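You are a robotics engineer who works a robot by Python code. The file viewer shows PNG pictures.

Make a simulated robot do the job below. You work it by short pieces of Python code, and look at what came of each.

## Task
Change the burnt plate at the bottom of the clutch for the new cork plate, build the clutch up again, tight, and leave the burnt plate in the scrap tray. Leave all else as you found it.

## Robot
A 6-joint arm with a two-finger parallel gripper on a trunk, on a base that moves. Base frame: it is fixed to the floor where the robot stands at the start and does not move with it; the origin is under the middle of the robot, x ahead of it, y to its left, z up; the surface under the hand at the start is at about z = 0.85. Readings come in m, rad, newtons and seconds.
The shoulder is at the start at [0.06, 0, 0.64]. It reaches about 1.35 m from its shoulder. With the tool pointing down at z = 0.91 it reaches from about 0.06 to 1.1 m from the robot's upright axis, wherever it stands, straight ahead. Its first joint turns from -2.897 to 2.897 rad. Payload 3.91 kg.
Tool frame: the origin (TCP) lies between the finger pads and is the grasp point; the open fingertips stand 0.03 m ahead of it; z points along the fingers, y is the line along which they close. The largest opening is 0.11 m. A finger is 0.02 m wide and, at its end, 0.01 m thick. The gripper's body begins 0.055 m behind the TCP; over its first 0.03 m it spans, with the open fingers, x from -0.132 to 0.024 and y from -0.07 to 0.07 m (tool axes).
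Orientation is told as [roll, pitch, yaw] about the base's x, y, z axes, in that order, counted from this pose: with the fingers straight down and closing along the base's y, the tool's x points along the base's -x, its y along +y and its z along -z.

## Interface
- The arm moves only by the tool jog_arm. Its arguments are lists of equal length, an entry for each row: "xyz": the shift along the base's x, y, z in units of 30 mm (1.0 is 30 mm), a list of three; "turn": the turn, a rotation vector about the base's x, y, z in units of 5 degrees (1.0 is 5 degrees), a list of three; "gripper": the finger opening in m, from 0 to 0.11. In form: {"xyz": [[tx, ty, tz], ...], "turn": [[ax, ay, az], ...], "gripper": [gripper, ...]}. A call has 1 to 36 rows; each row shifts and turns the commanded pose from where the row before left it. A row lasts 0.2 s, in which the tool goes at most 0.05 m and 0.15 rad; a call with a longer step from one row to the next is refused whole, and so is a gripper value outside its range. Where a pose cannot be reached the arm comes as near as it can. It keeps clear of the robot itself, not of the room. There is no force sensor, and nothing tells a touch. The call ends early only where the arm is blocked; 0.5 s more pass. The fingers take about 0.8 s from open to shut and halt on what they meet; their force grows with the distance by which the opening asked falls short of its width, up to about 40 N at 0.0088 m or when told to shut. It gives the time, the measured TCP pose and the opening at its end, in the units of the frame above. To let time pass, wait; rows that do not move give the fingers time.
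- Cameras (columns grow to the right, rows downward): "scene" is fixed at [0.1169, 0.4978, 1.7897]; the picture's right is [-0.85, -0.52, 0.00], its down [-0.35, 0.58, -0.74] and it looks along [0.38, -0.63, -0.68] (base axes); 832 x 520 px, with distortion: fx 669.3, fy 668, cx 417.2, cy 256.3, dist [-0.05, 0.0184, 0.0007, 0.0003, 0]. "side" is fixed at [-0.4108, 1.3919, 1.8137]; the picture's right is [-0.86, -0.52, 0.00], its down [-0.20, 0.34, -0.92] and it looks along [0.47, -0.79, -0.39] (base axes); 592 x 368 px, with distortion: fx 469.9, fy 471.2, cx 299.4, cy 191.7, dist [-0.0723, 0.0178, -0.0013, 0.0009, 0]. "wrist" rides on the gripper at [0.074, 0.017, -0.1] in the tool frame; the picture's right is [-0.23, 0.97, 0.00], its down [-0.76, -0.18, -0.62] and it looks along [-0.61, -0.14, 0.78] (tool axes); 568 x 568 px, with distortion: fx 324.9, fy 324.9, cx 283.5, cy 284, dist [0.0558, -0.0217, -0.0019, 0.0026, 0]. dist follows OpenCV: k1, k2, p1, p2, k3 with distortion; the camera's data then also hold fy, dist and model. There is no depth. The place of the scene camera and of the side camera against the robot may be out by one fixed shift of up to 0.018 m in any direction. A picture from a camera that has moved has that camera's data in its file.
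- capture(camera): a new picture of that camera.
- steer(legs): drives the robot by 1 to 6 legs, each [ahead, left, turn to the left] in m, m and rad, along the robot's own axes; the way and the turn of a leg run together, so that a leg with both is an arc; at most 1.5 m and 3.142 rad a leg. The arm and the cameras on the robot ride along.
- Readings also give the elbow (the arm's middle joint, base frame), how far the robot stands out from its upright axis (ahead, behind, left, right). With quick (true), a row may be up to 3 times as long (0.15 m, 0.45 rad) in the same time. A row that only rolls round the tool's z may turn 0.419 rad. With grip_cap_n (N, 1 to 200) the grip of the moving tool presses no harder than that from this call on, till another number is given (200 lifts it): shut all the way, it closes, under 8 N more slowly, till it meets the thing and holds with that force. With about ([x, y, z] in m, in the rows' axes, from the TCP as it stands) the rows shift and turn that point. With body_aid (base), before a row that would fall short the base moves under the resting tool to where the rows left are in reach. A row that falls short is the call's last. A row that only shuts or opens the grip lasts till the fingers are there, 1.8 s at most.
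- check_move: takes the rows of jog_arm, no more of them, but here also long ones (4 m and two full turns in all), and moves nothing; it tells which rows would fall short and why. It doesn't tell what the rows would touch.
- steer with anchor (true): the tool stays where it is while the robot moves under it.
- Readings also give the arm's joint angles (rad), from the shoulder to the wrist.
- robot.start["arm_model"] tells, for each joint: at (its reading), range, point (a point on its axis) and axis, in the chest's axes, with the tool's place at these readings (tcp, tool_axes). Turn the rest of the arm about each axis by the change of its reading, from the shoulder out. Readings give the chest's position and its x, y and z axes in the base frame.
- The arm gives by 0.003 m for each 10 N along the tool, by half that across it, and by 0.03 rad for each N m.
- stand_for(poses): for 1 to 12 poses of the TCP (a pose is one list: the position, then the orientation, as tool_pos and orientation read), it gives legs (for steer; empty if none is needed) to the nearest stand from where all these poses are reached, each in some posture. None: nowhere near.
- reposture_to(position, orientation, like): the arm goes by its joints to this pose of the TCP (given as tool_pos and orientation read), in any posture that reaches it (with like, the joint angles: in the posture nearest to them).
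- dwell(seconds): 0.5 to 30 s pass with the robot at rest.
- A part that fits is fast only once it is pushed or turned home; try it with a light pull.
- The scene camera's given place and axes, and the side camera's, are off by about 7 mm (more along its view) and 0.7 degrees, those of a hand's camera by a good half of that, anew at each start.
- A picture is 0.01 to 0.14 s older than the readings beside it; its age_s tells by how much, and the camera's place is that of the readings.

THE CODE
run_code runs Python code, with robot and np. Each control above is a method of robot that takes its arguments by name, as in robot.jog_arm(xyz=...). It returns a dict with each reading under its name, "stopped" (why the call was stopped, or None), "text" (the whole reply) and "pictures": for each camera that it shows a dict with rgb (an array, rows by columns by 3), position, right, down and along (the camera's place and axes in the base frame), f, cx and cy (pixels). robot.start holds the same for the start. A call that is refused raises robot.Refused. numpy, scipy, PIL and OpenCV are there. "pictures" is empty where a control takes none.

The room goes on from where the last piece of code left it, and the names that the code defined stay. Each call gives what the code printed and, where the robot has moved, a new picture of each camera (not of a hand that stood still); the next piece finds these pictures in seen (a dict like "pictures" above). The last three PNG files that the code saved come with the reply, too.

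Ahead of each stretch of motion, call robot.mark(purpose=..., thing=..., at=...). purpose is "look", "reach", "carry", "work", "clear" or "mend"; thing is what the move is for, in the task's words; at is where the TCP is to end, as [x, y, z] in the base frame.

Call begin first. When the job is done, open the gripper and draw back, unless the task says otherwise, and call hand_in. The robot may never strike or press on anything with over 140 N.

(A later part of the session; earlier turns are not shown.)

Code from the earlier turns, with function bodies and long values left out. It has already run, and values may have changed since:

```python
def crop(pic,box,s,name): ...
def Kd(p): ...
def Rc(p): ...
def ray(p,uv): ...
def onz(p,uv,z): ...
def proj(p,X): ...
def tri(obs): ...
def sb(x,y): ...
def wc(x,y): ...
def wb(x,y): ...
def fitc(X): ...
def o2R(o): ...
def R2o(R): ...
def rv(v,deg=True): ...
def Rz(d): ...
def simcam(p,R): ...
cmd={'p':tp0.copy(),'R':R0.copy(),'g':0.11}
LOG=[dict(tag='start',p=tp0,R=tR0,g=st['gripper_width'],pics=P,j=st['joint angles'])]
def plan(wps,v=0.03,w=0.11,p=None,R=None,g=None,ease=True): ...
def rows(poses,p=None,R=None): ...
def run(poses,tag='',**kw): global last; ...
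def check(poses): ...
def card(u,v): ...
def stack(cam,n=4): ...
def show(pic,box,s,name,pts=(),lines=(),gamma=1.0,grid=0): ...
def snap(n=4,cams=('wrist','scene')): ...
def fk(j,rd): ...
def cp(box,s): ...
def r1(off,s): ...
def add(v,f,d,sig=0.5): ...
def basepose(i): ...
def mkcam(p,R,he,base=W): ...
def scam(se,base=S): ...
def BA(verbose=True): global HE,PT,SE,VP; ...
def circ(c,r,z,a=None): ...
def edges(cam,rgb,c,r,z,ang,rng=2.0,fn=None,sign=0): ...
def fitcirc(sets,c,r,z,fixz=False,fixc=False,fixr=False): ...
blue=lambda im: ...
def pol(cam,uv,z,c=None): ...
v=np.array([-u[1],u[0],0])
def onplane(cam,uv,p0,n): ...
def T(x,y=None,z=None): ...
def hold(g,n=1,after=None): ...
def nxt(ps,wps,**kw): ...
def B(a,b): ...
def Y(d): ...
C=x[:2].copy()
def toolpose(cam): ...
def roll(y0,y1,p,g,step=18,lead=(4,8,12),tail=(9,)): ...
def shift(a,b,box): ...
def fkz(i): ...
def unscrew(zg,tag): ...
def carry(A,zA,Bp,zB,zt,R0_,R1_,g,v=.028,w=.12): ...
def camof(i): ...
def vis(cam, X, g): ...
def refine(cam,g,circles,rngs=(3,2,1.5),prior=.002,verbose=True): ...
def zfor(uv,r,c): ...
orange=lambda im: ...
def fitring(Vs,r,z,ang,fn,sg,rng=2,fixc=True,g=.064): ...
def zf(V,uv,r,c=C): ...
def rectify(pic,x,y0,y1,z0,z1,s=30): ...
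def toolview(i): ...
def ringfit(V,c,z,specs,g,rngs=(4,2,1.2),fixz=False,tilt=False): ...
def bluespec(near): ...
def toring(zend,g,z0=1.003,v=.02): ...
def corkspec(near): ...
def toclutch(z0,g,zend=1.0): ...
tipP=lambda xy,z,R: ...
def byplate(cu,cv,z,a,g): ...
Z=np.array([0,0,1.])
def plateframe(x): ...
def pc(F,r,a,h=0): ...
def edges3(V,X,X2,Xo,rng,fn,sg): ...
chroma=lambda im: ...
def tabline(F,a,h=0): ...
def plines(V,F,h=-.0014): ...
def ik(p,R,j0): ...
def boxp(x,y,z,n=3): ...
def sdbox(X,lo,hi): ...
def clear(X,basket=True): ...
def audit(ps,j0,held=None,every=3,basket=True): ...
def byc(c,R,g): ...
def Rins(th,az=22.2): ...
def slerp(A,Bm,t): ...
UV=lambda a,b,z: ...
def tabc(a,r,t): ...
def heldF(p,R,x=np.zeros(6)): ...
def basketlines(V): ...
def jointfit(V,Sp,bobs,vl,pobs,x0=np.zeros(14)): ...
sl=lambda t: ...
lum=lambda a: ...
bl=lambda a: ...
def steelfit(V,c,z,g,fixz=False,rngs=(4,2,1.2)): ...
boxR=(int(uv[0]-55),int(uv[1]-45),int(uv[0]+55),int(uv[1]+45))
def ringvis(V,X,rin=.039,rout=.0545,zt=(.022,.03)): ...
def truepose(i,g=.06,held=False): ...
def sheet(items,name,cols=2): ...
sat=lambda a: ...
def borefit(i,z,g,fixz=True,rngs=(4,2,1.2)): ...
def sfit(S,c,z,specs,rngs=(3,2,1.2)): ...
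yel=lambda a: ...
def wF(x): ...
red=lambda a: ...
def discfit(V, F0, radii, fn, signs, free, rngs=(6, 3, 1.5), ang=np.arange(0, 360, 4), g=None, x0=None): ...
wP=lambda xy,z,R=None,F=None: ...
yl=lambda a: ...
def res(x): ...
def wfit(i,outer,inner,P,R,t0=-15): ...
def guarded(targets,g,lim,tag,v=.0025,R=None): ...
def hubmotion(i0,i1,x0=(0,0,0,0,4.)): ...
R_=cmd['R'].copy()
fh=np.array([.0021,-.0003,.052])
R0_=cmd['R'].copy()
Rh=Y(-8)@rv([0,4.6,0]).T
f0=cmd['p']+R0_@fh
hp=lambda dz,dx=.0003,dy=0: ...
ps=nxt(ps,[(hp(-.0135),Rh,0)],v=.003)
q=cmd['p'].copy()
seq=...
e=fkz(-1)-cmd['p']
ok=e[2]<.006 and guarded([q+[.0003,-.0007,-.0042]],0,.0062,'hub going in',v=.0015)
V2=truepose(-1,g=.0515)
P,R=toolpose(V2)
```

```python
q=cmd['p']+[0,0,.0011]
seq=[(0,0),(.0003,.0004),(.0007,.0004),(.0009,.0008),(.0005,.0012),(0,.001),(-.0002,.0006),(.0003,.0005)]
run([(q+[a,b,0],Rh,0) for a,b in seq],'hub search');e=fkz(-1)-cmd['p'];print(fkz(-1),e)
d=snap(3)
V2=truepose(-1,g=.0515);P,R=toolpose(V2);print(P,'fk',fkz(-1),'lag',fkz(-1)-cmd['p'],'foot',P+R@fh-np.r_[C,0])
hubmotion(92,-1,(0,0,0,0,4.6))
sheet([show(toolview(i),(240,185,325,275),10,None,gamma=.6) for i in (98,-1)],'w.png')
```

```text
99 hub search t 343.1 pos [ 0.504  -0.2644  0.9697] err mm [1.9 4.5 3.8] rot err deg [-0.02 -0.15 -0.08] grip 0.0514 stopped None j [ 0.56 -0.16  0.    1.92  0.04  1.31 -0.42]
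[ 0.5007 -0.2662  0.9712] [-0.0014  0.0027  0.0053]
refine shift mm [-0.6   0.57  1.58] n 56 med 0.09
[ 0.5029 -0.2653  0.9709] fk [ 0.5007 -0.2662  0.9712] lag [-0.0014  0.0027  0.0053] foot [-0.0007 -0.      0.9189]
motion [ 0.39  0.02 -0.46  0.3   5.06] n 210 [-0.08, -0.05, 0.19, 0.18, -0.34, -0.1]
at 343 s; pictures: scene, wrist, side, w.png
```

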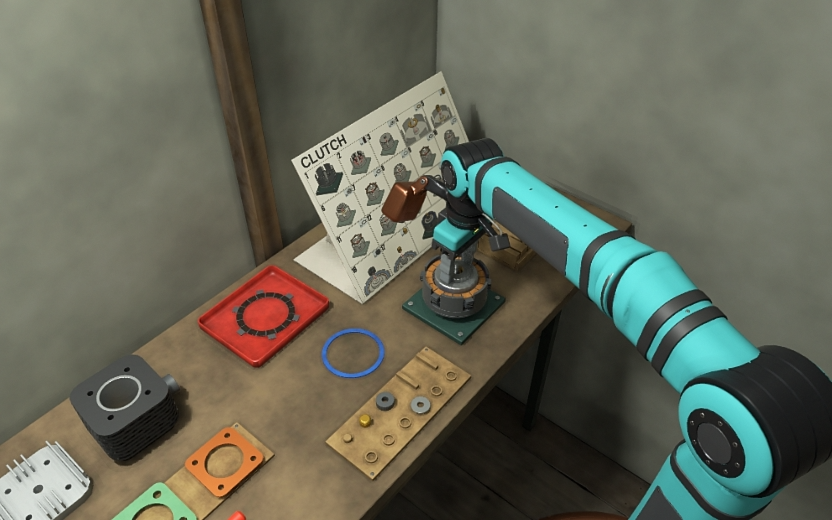

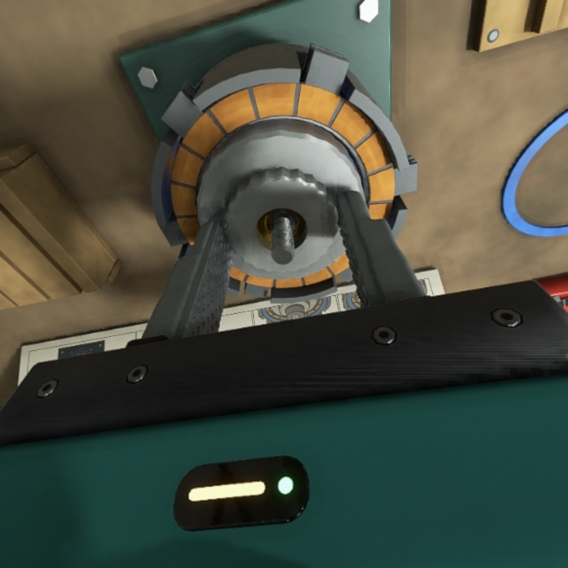

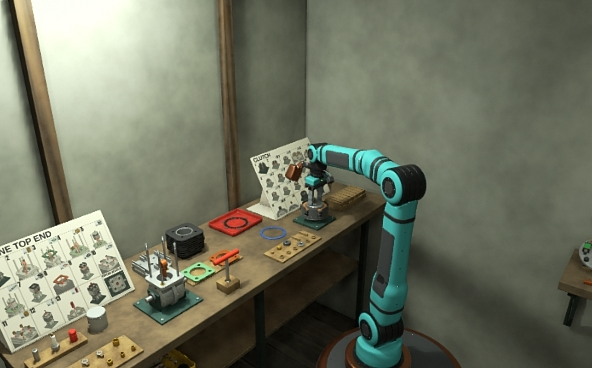

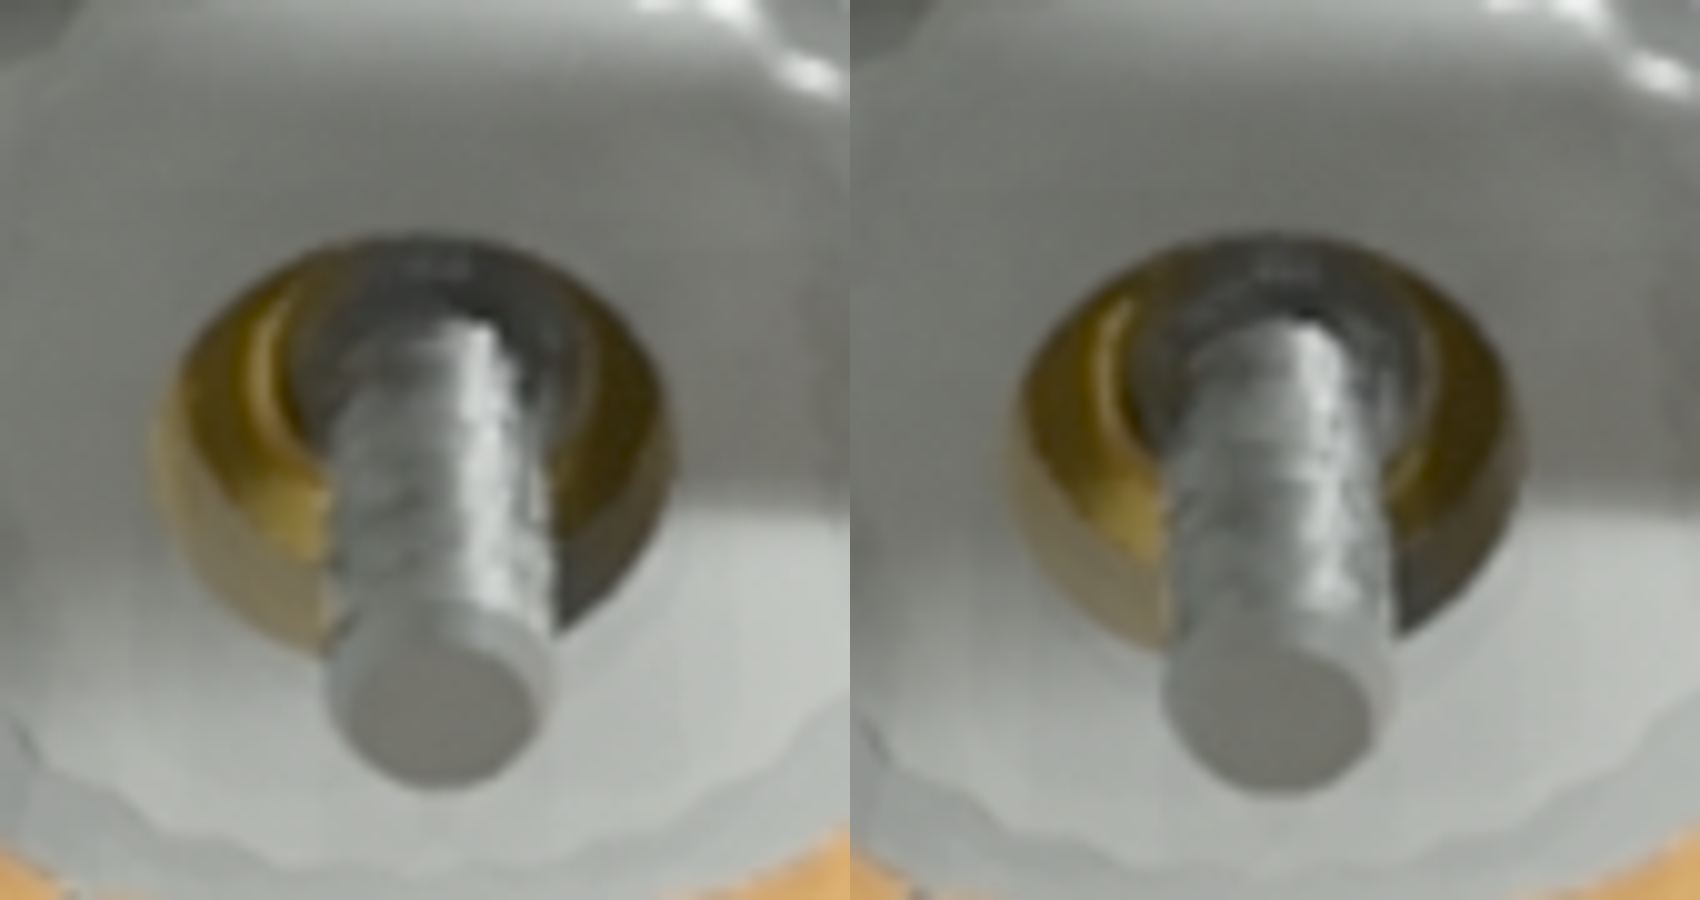

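```python
def hubpts(i,i0=92,x0=None):
    pass
ims=[]
for i,zt in ((25,.0244),(26,.0244),(99,.0255)):
    V2=truepose(i,g=.0515);P,R=toolpose(V2)
    st=ringfit(V2,C,.962,[(.004,0,np.arange(0,360,6),None,0)],.0515,fixz=True,rngs=(1.5,1))
    so=ringfit(V2,C,.961,[(.005,0,np.arange(-80,81,6),None,0)],.0515,fixz=True,rngs=(2,1))
    ztop=P[2]-zt
    b=ringfit(V2,C,ztop,[(.0118,0,np.r_[np.arange(40,321,5)],None,0)],.0515,fixz=True,rngs=(2,1.2))
    print(i,'stud',(so[0][:2]-C)*1e3,'bore top',(b[0][:2]-C)*1e3,ztop)
    ims.append(show(V2,(170,100,400,300),3.9,None,gamma=.8,lines=[proj(V2,circ(C,.005,.961)),proj(V2,circ(C,.0118,ztop)),proj(V2,circ(C,.0372,ztop-.0085)),proj(V2,circ(C,.04,.9232,np.arange(90,271,5)))]))
sheet(ims,'w.png')
sheet([show(LOG[i]['pics']['scene'],(420,245,495,315),12,None,gamma=.8) for i in (25,99)],'s.png')
```

```text
refine shift mm [-0.76 -0.17  0.07] n 45 med 0.04
25 stud [0.119  0.1629] bore top [-0.1743 -0.4661] 0.9374641255218615
refine shift mm [-0.66 -0.09 -0.29] n 55 med 0.09
26 stud [-0.4814 -0.0641] bore top [-0.0393  0.1337] 0.9457633123397626
refine shift mm [-0.6   0.57  1.58] n 56 med 0.09
99 stud [ 0.3509 -0.1511] bore top [-0.757   0.0776] 0.9454295610679083
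at 343 s; pictures: w.png, s.png
```

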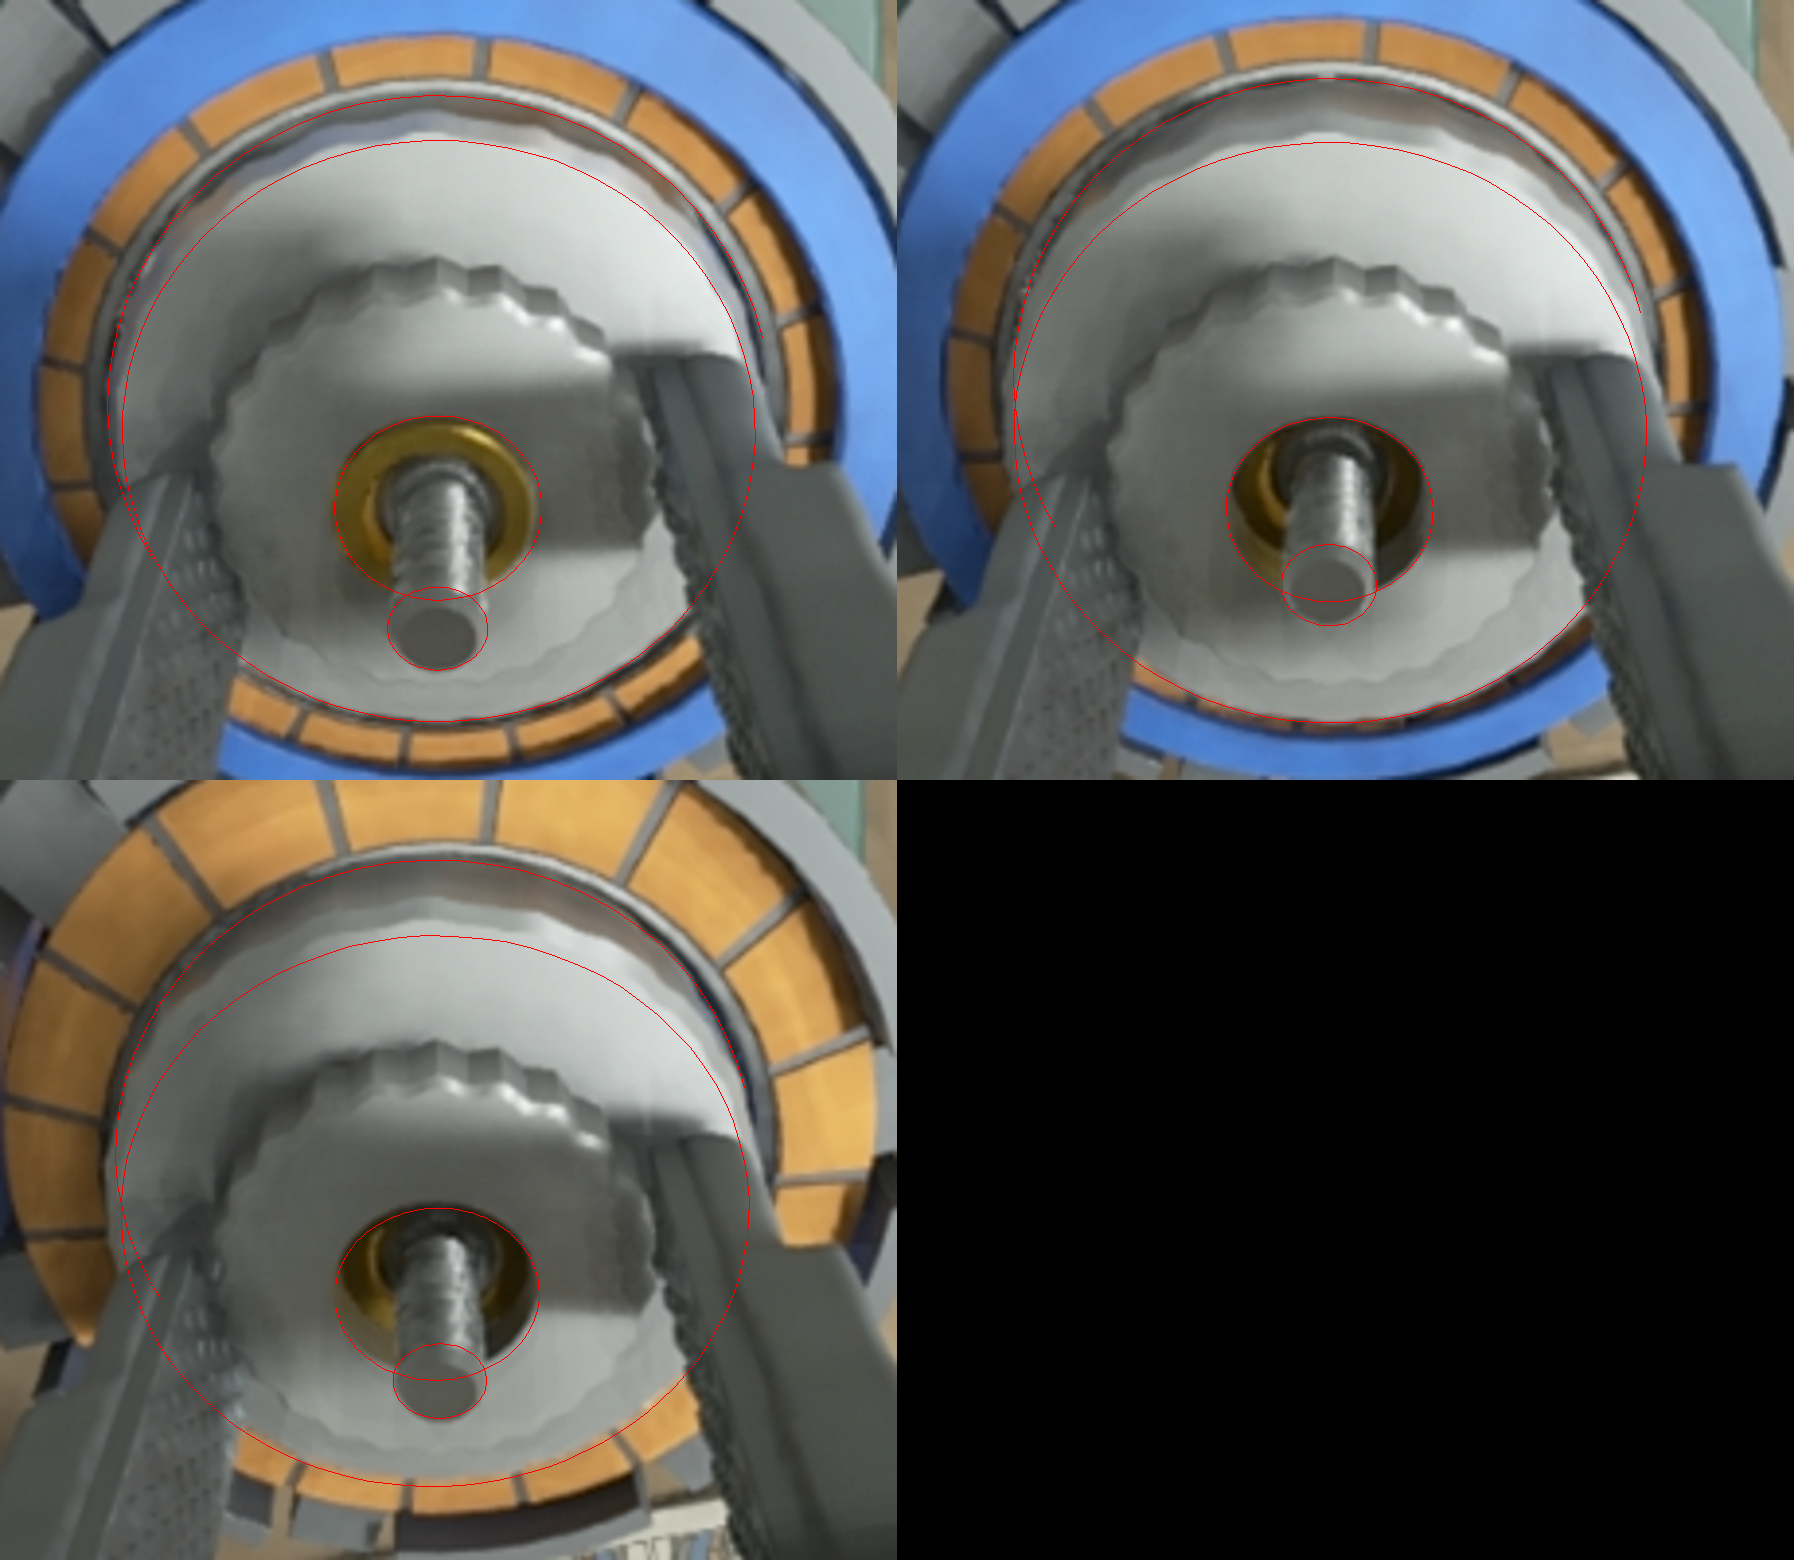

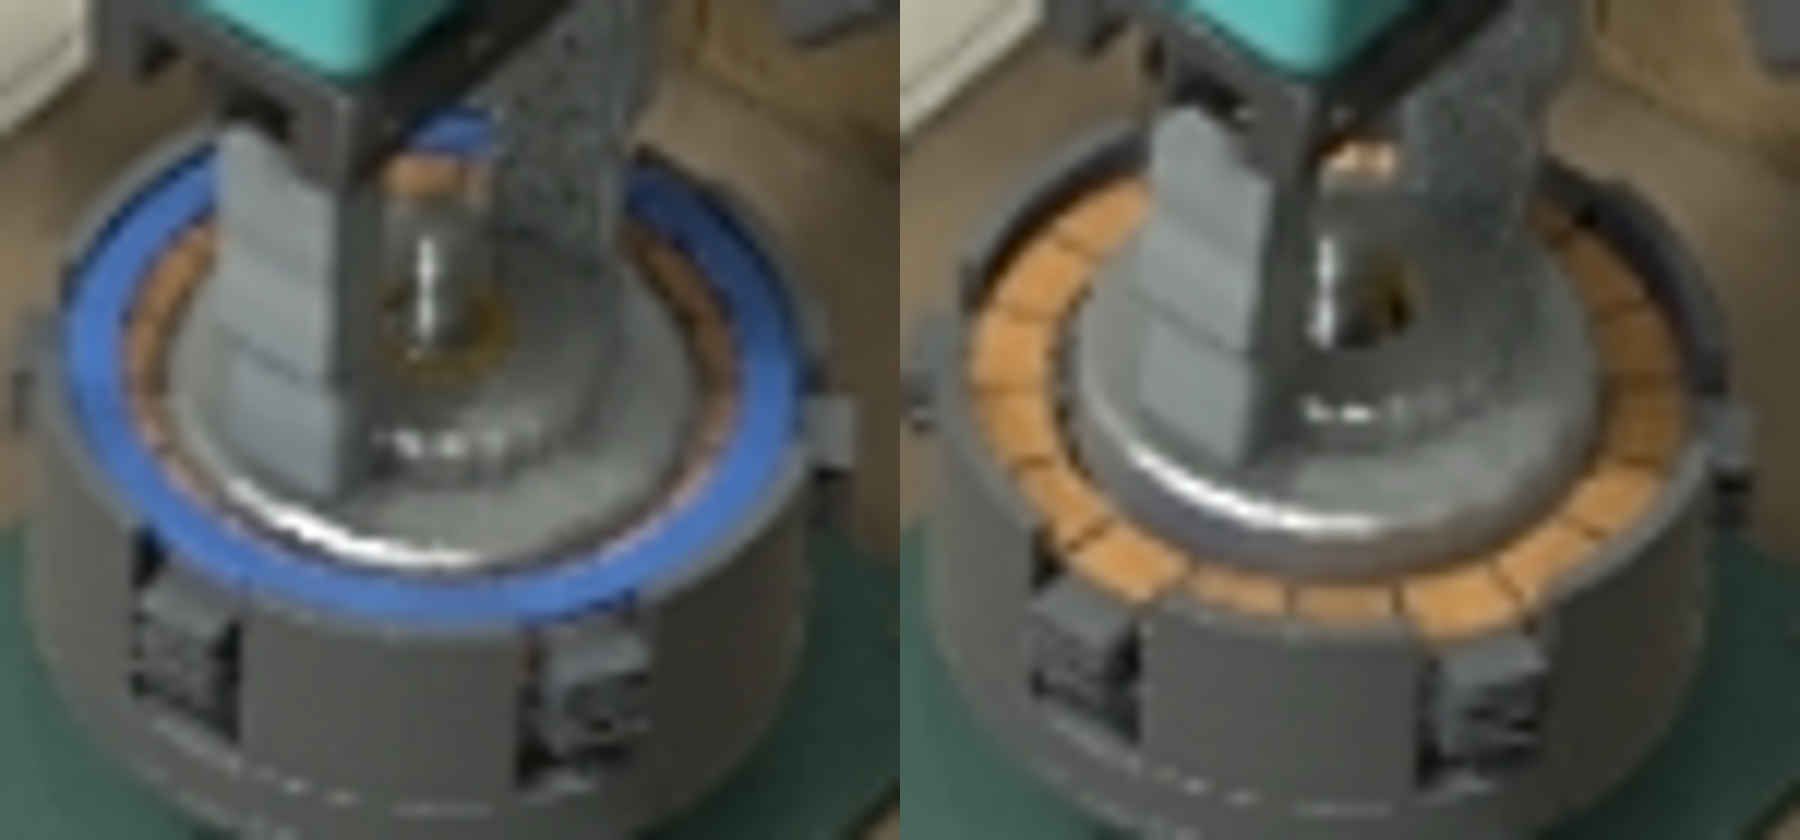

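```python
fh=np.array([.0026,-.0003,.051]);R0_=cmd['R'].copy();Rh=Y(-8)@rv([0,5.3,0]).T
f0=cmd['p']+R0_@fh
hp=lambda dx,dy,dz:f0+[dx,dy,dz]-Rh@fh
seq=[(.0004,-.0001,.0016),(.0013,-.0004,.0022),(.0013,-.0004,.0022),(.0012,-.0004,.001),(.0011,-.0004,0),(.0011,-.0004,-.001),(.0011,-.0004,-.002)]
run([(hp(*s_),Rh,0) for s_ in seq],'hub retry 2');e=fkz(-1)-cmd['p'];print(fkz(-1),e)
ok=e[2]<.006 and guarded([hp(.0011,-.0004,-.0068)],0,.0062,'hub going in',v=.0015)
d=snap(3)
V2=truepose(-1,g=.0515);P,R=toolpose(V2);print(ok,P,'fk',fkz(-1),'lag',fkz(-1)-cmd['p'],'foot',P+R@fh-np.r_[C,0])
hubmotion(92,-1,(0,0,0,0,5))
sheet([show(toolview(i),(130,30,440,340),2.8,None,gamma=.8) for i in (25,-1)],'w.png')
```

```text
100 hub retry 2 t 344.9 pos [ 0.5043 -0.2645  0.9663] err mm [1.7 4.7 2.4] rot err deg [0.06 0.02 0.04] grip 0.0514 stopped None j [ 0.56 -0.16  0.    1.92  0.04  1.29 -0.42]
[ 0.5007 -0.2655  0.9685] [-0.0019  0.0037  0.0046]
101 hub going in 0 t 346.2 pos [ 0.5037 -0.2665  0.962 ] err mm [1.1 2.7 2.9] rot err deg [0.07 0.08 0.04] grip 0.0514 stopped None j [ 0.56 -0.16  0.    1.93  0.04  1.28 -0.42]
  fk [ 0.5008 -0.266   0.9647] lag [-0.0018  0.0032  0.0056]
refine shift mm [-0.41  1.16  1.55] n 56 med 0.07
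True [ 0.5037 -0.2653  0.9634] fk [ 0.5008 -0.266   0.9647] lag [-0.0018  0.0032  0.0056] foot [-0.0001 -0.0001  0.9124]
motion [ 0.31  0.03 -0.23 -0.06  4.92] n 210 [-0.31, -0.05, 0.22, 0.09, -0.25, -0.05]
at 346 s; pictures: scene, wrist, side, w.png
```

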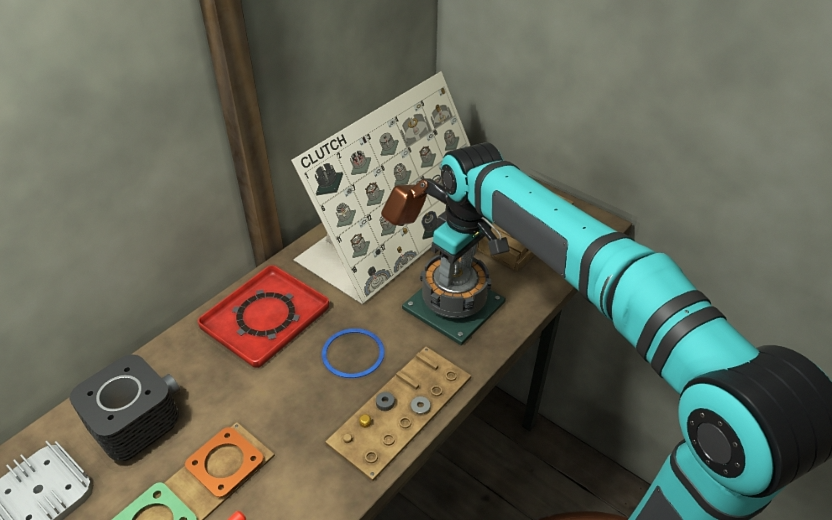

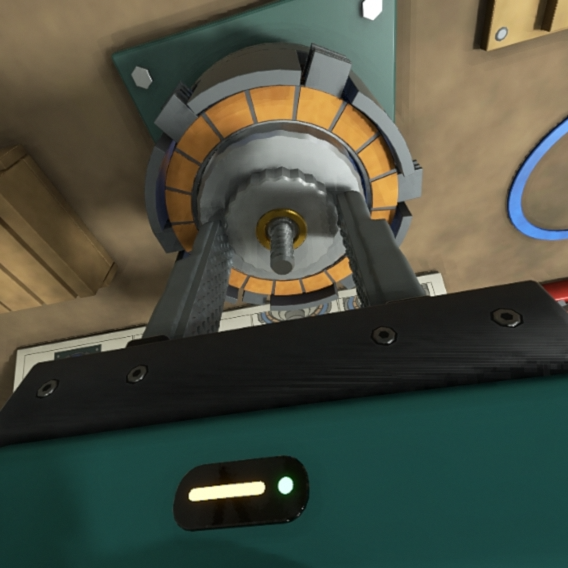

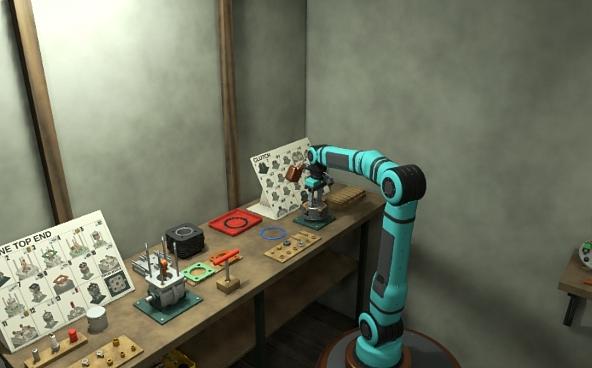

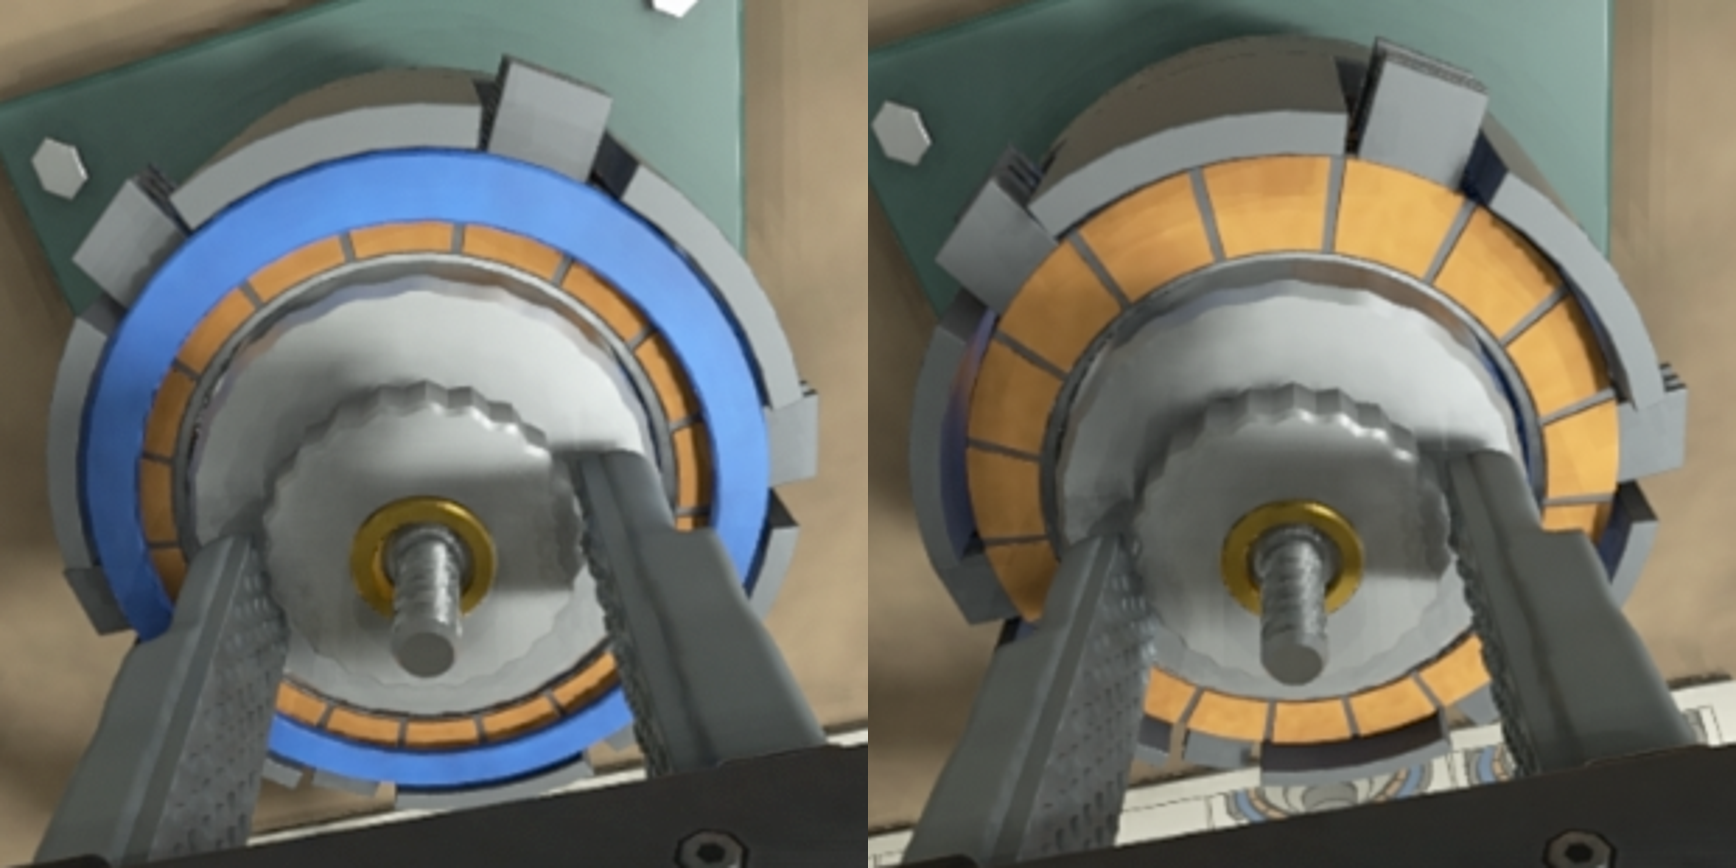

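```python
q=cmd['p'].copy()
robot.mark(purpose='work',thing='hub',at=list(q-Z*.003))
run([(q-Z*.0015,Rh,0),(q-Z*.003,Rh,0),(q-Z*.003,Rh,0)],'press hub');print(fkz(-1),fkz(-2));snap(2)
robot.mark(purpose='clear',thing='hub',at=list(T(C,1.0)))
Pb=np.array([.6002,-.0728]);pB=tipP(Pb+v[:2]*.0505,.8495,Y(-8))
ps=[(q+Z*.0005,Rh,0),(q+Z*.0005,Rh,.064)]
run(ps,'release hub in');snap(1)
robot.mark(purpose='reach',thing='blue retaining ring',at=list(pB))
A=T(C,1.004);D=pB-A;D[2]=0
ps=plan([(q+Z*.02,Rh,.064),(A,slerp(Rh,Y(-8),.6),.064),(A+D*.15+Z*.004,Y(-8),.055),(A+D*.58-Z*.02,None,.035),(pB-D*.05+Z*.045,None,.024),(pB+Z*.016,None,.024)],v=.028)
run(ps,'above blue ring');d=snap(4)
V=toolview(-1)
c=ringfit(V,(0,-.0505),.0455,[(.0465,0,np.arange(0,360,3),blue,1),(.0545,0,np.arange(0,360,3),blue,-1)],.024,rngs=(5,2,1.2));print(c,fkz(-1)-cmd['p'])
c=c[0]
show(V,(40,60,400,340),3.6,'w.png',gamma=.8,lines=[proj(V,circ(c[:2],r,c[2])) for r in (.0465,.0545)])
sheet([show(toolview(i),(130,30,440,340),2.8,None,gamma=.8) for i in (-3,-2)],'w2.png')
```

```text
102 press hub t 346.9 pos [ 0.5035 -0.2666  0.9618] err mm [0.9 2.6 5.7] rot err deg [ 0.11 -0.04 -0.07] grip 0.0514 stopped None j [ 0.56 -0.16  0.    1.93  0.04  1.28 -0.42]
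[ 0.5017 -0.2661  0.9648] [ 0.5008 -0.266   0.9647]
103 release hub in t 347.6 pos [ 0.5042 -0.2654  0.9615] err mm [1.6 3.8 1.9] rot err deg [ 0.12  0.01 -0.01] grip 0.0638 stopped None j [ 0.56 -0.16  0.    1.93  0.04  1.28 -0.42]
104 above blue ring t 351.9 pos [ 0.6069 -0.0223  0.8981] err mm [1.  2.8 3. ] rot err deg [ 0.07  0.11 -0.08] grip 0.0235 stopped None j [ 0.04 -0.06  0.    1.95  0.    1.25  0.1 ]
(array([-0.0004, -0.0508,  0.047 ]), np.float64(0.082), 174) [-0.0017  0.0022  0.0052]
at 352 s; pictures: scene, wrist, side, w.png, w2.png
```

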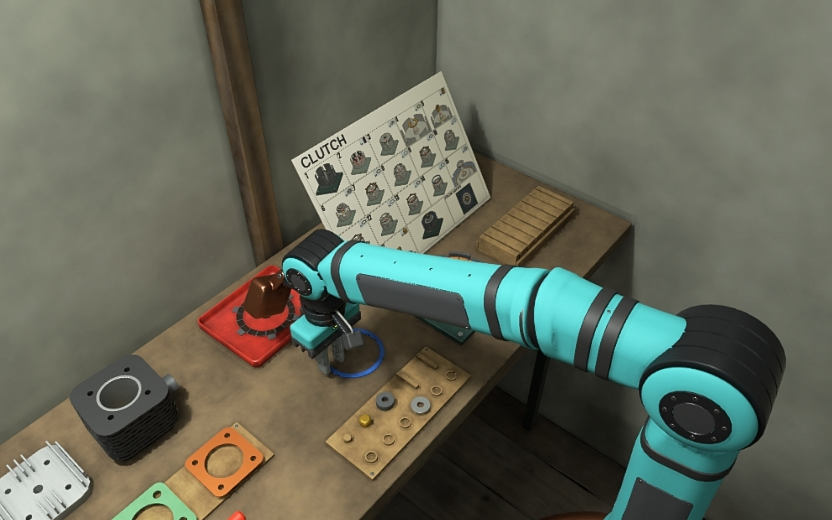

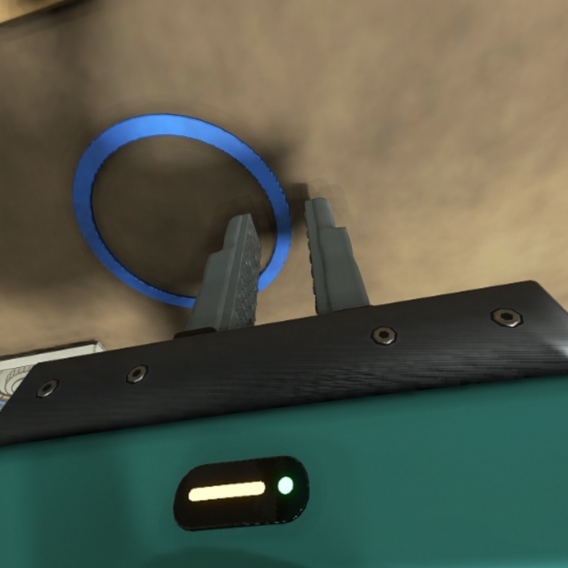

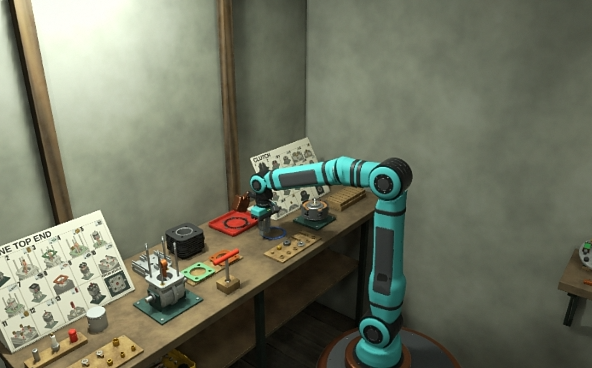

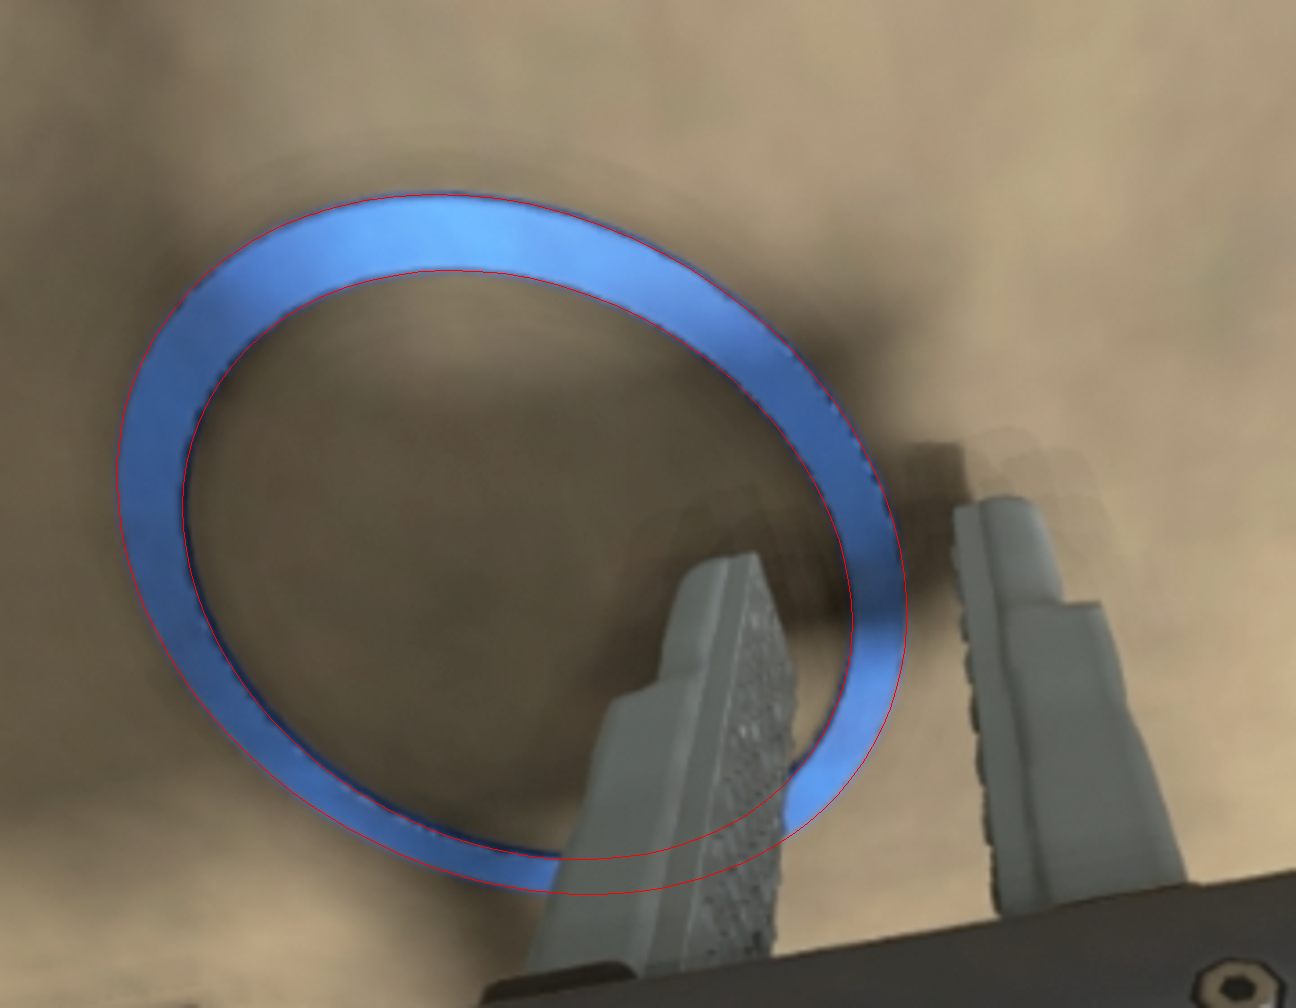

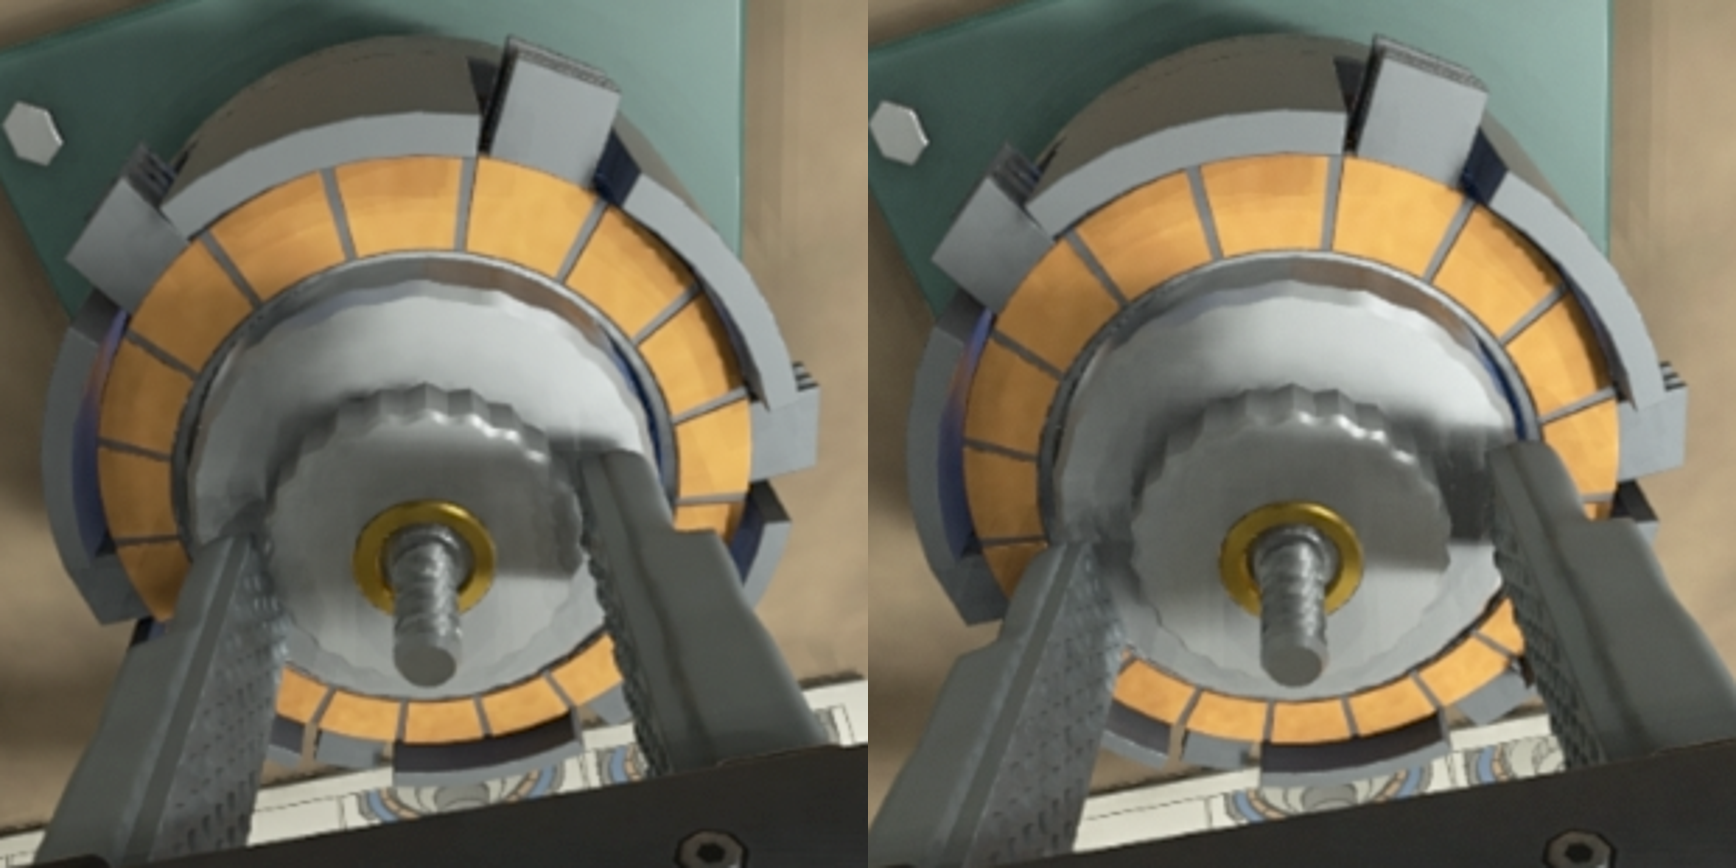

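```python
pB=cmd['p']+Y(-8)@np.array([-.0004,-.0008,.0182])
ps=plan([(pB+Z*.005,None,.02)],v=.006)
ps=nxt(ps,[(pB,None,.02)],v=.0025)
ps+=hold(0,2,ps)
run(ps,'pinch blue ring');print(fkz(-1)-cmd['p']);snap(1,('wrist',))
if .006<last['gripper_width']<.0115:
    robot.mark(purpose='carry',thing='blue retaining ring',at=list(tipP(C+v[:2]*.05,.9335,Y(-8))))
    ps=plan([(pB+Z*.004,None,0)],v=.002)
    ps=nxt(ps,[(pB+Z*.02,None,0)],v=.006)
    run(ps,'lift blue ring')
d=snap(3)
sheet([show(toolview(i),(20,80,400,360),2.4,None,gamma=.8) for i in (-2,-1)],'w.png')
show(d['scene'],boxR,9,'s.png',gamma=.8)
```

```text
105 pinch blue ring t 354.0 pos [ 0.6072 -0.0217  0.8812] err mm [1.1 4.2 4.3] rot err deg [ 0.04  0.28 -0.19] grip 0.0079 stopped None j [ 0.04 -0.05  0.    1.98  0.    1.22  0.1 ]
[-0.0015  0.0023  0.0046]
106 lift blue ring t 355.9 pos [ 0.6075 -0.0229  0.8981] err mm [1.4 3.  1.2] rot err deg [ 0.04  0.28 -0.19] grip 0.0079 stopped None j [ 0.04 -0.06  0.    1.95  0.    1.25  0.1 ]
at 356 s; pictures: scene, wrist, side, w.png, s.png
```

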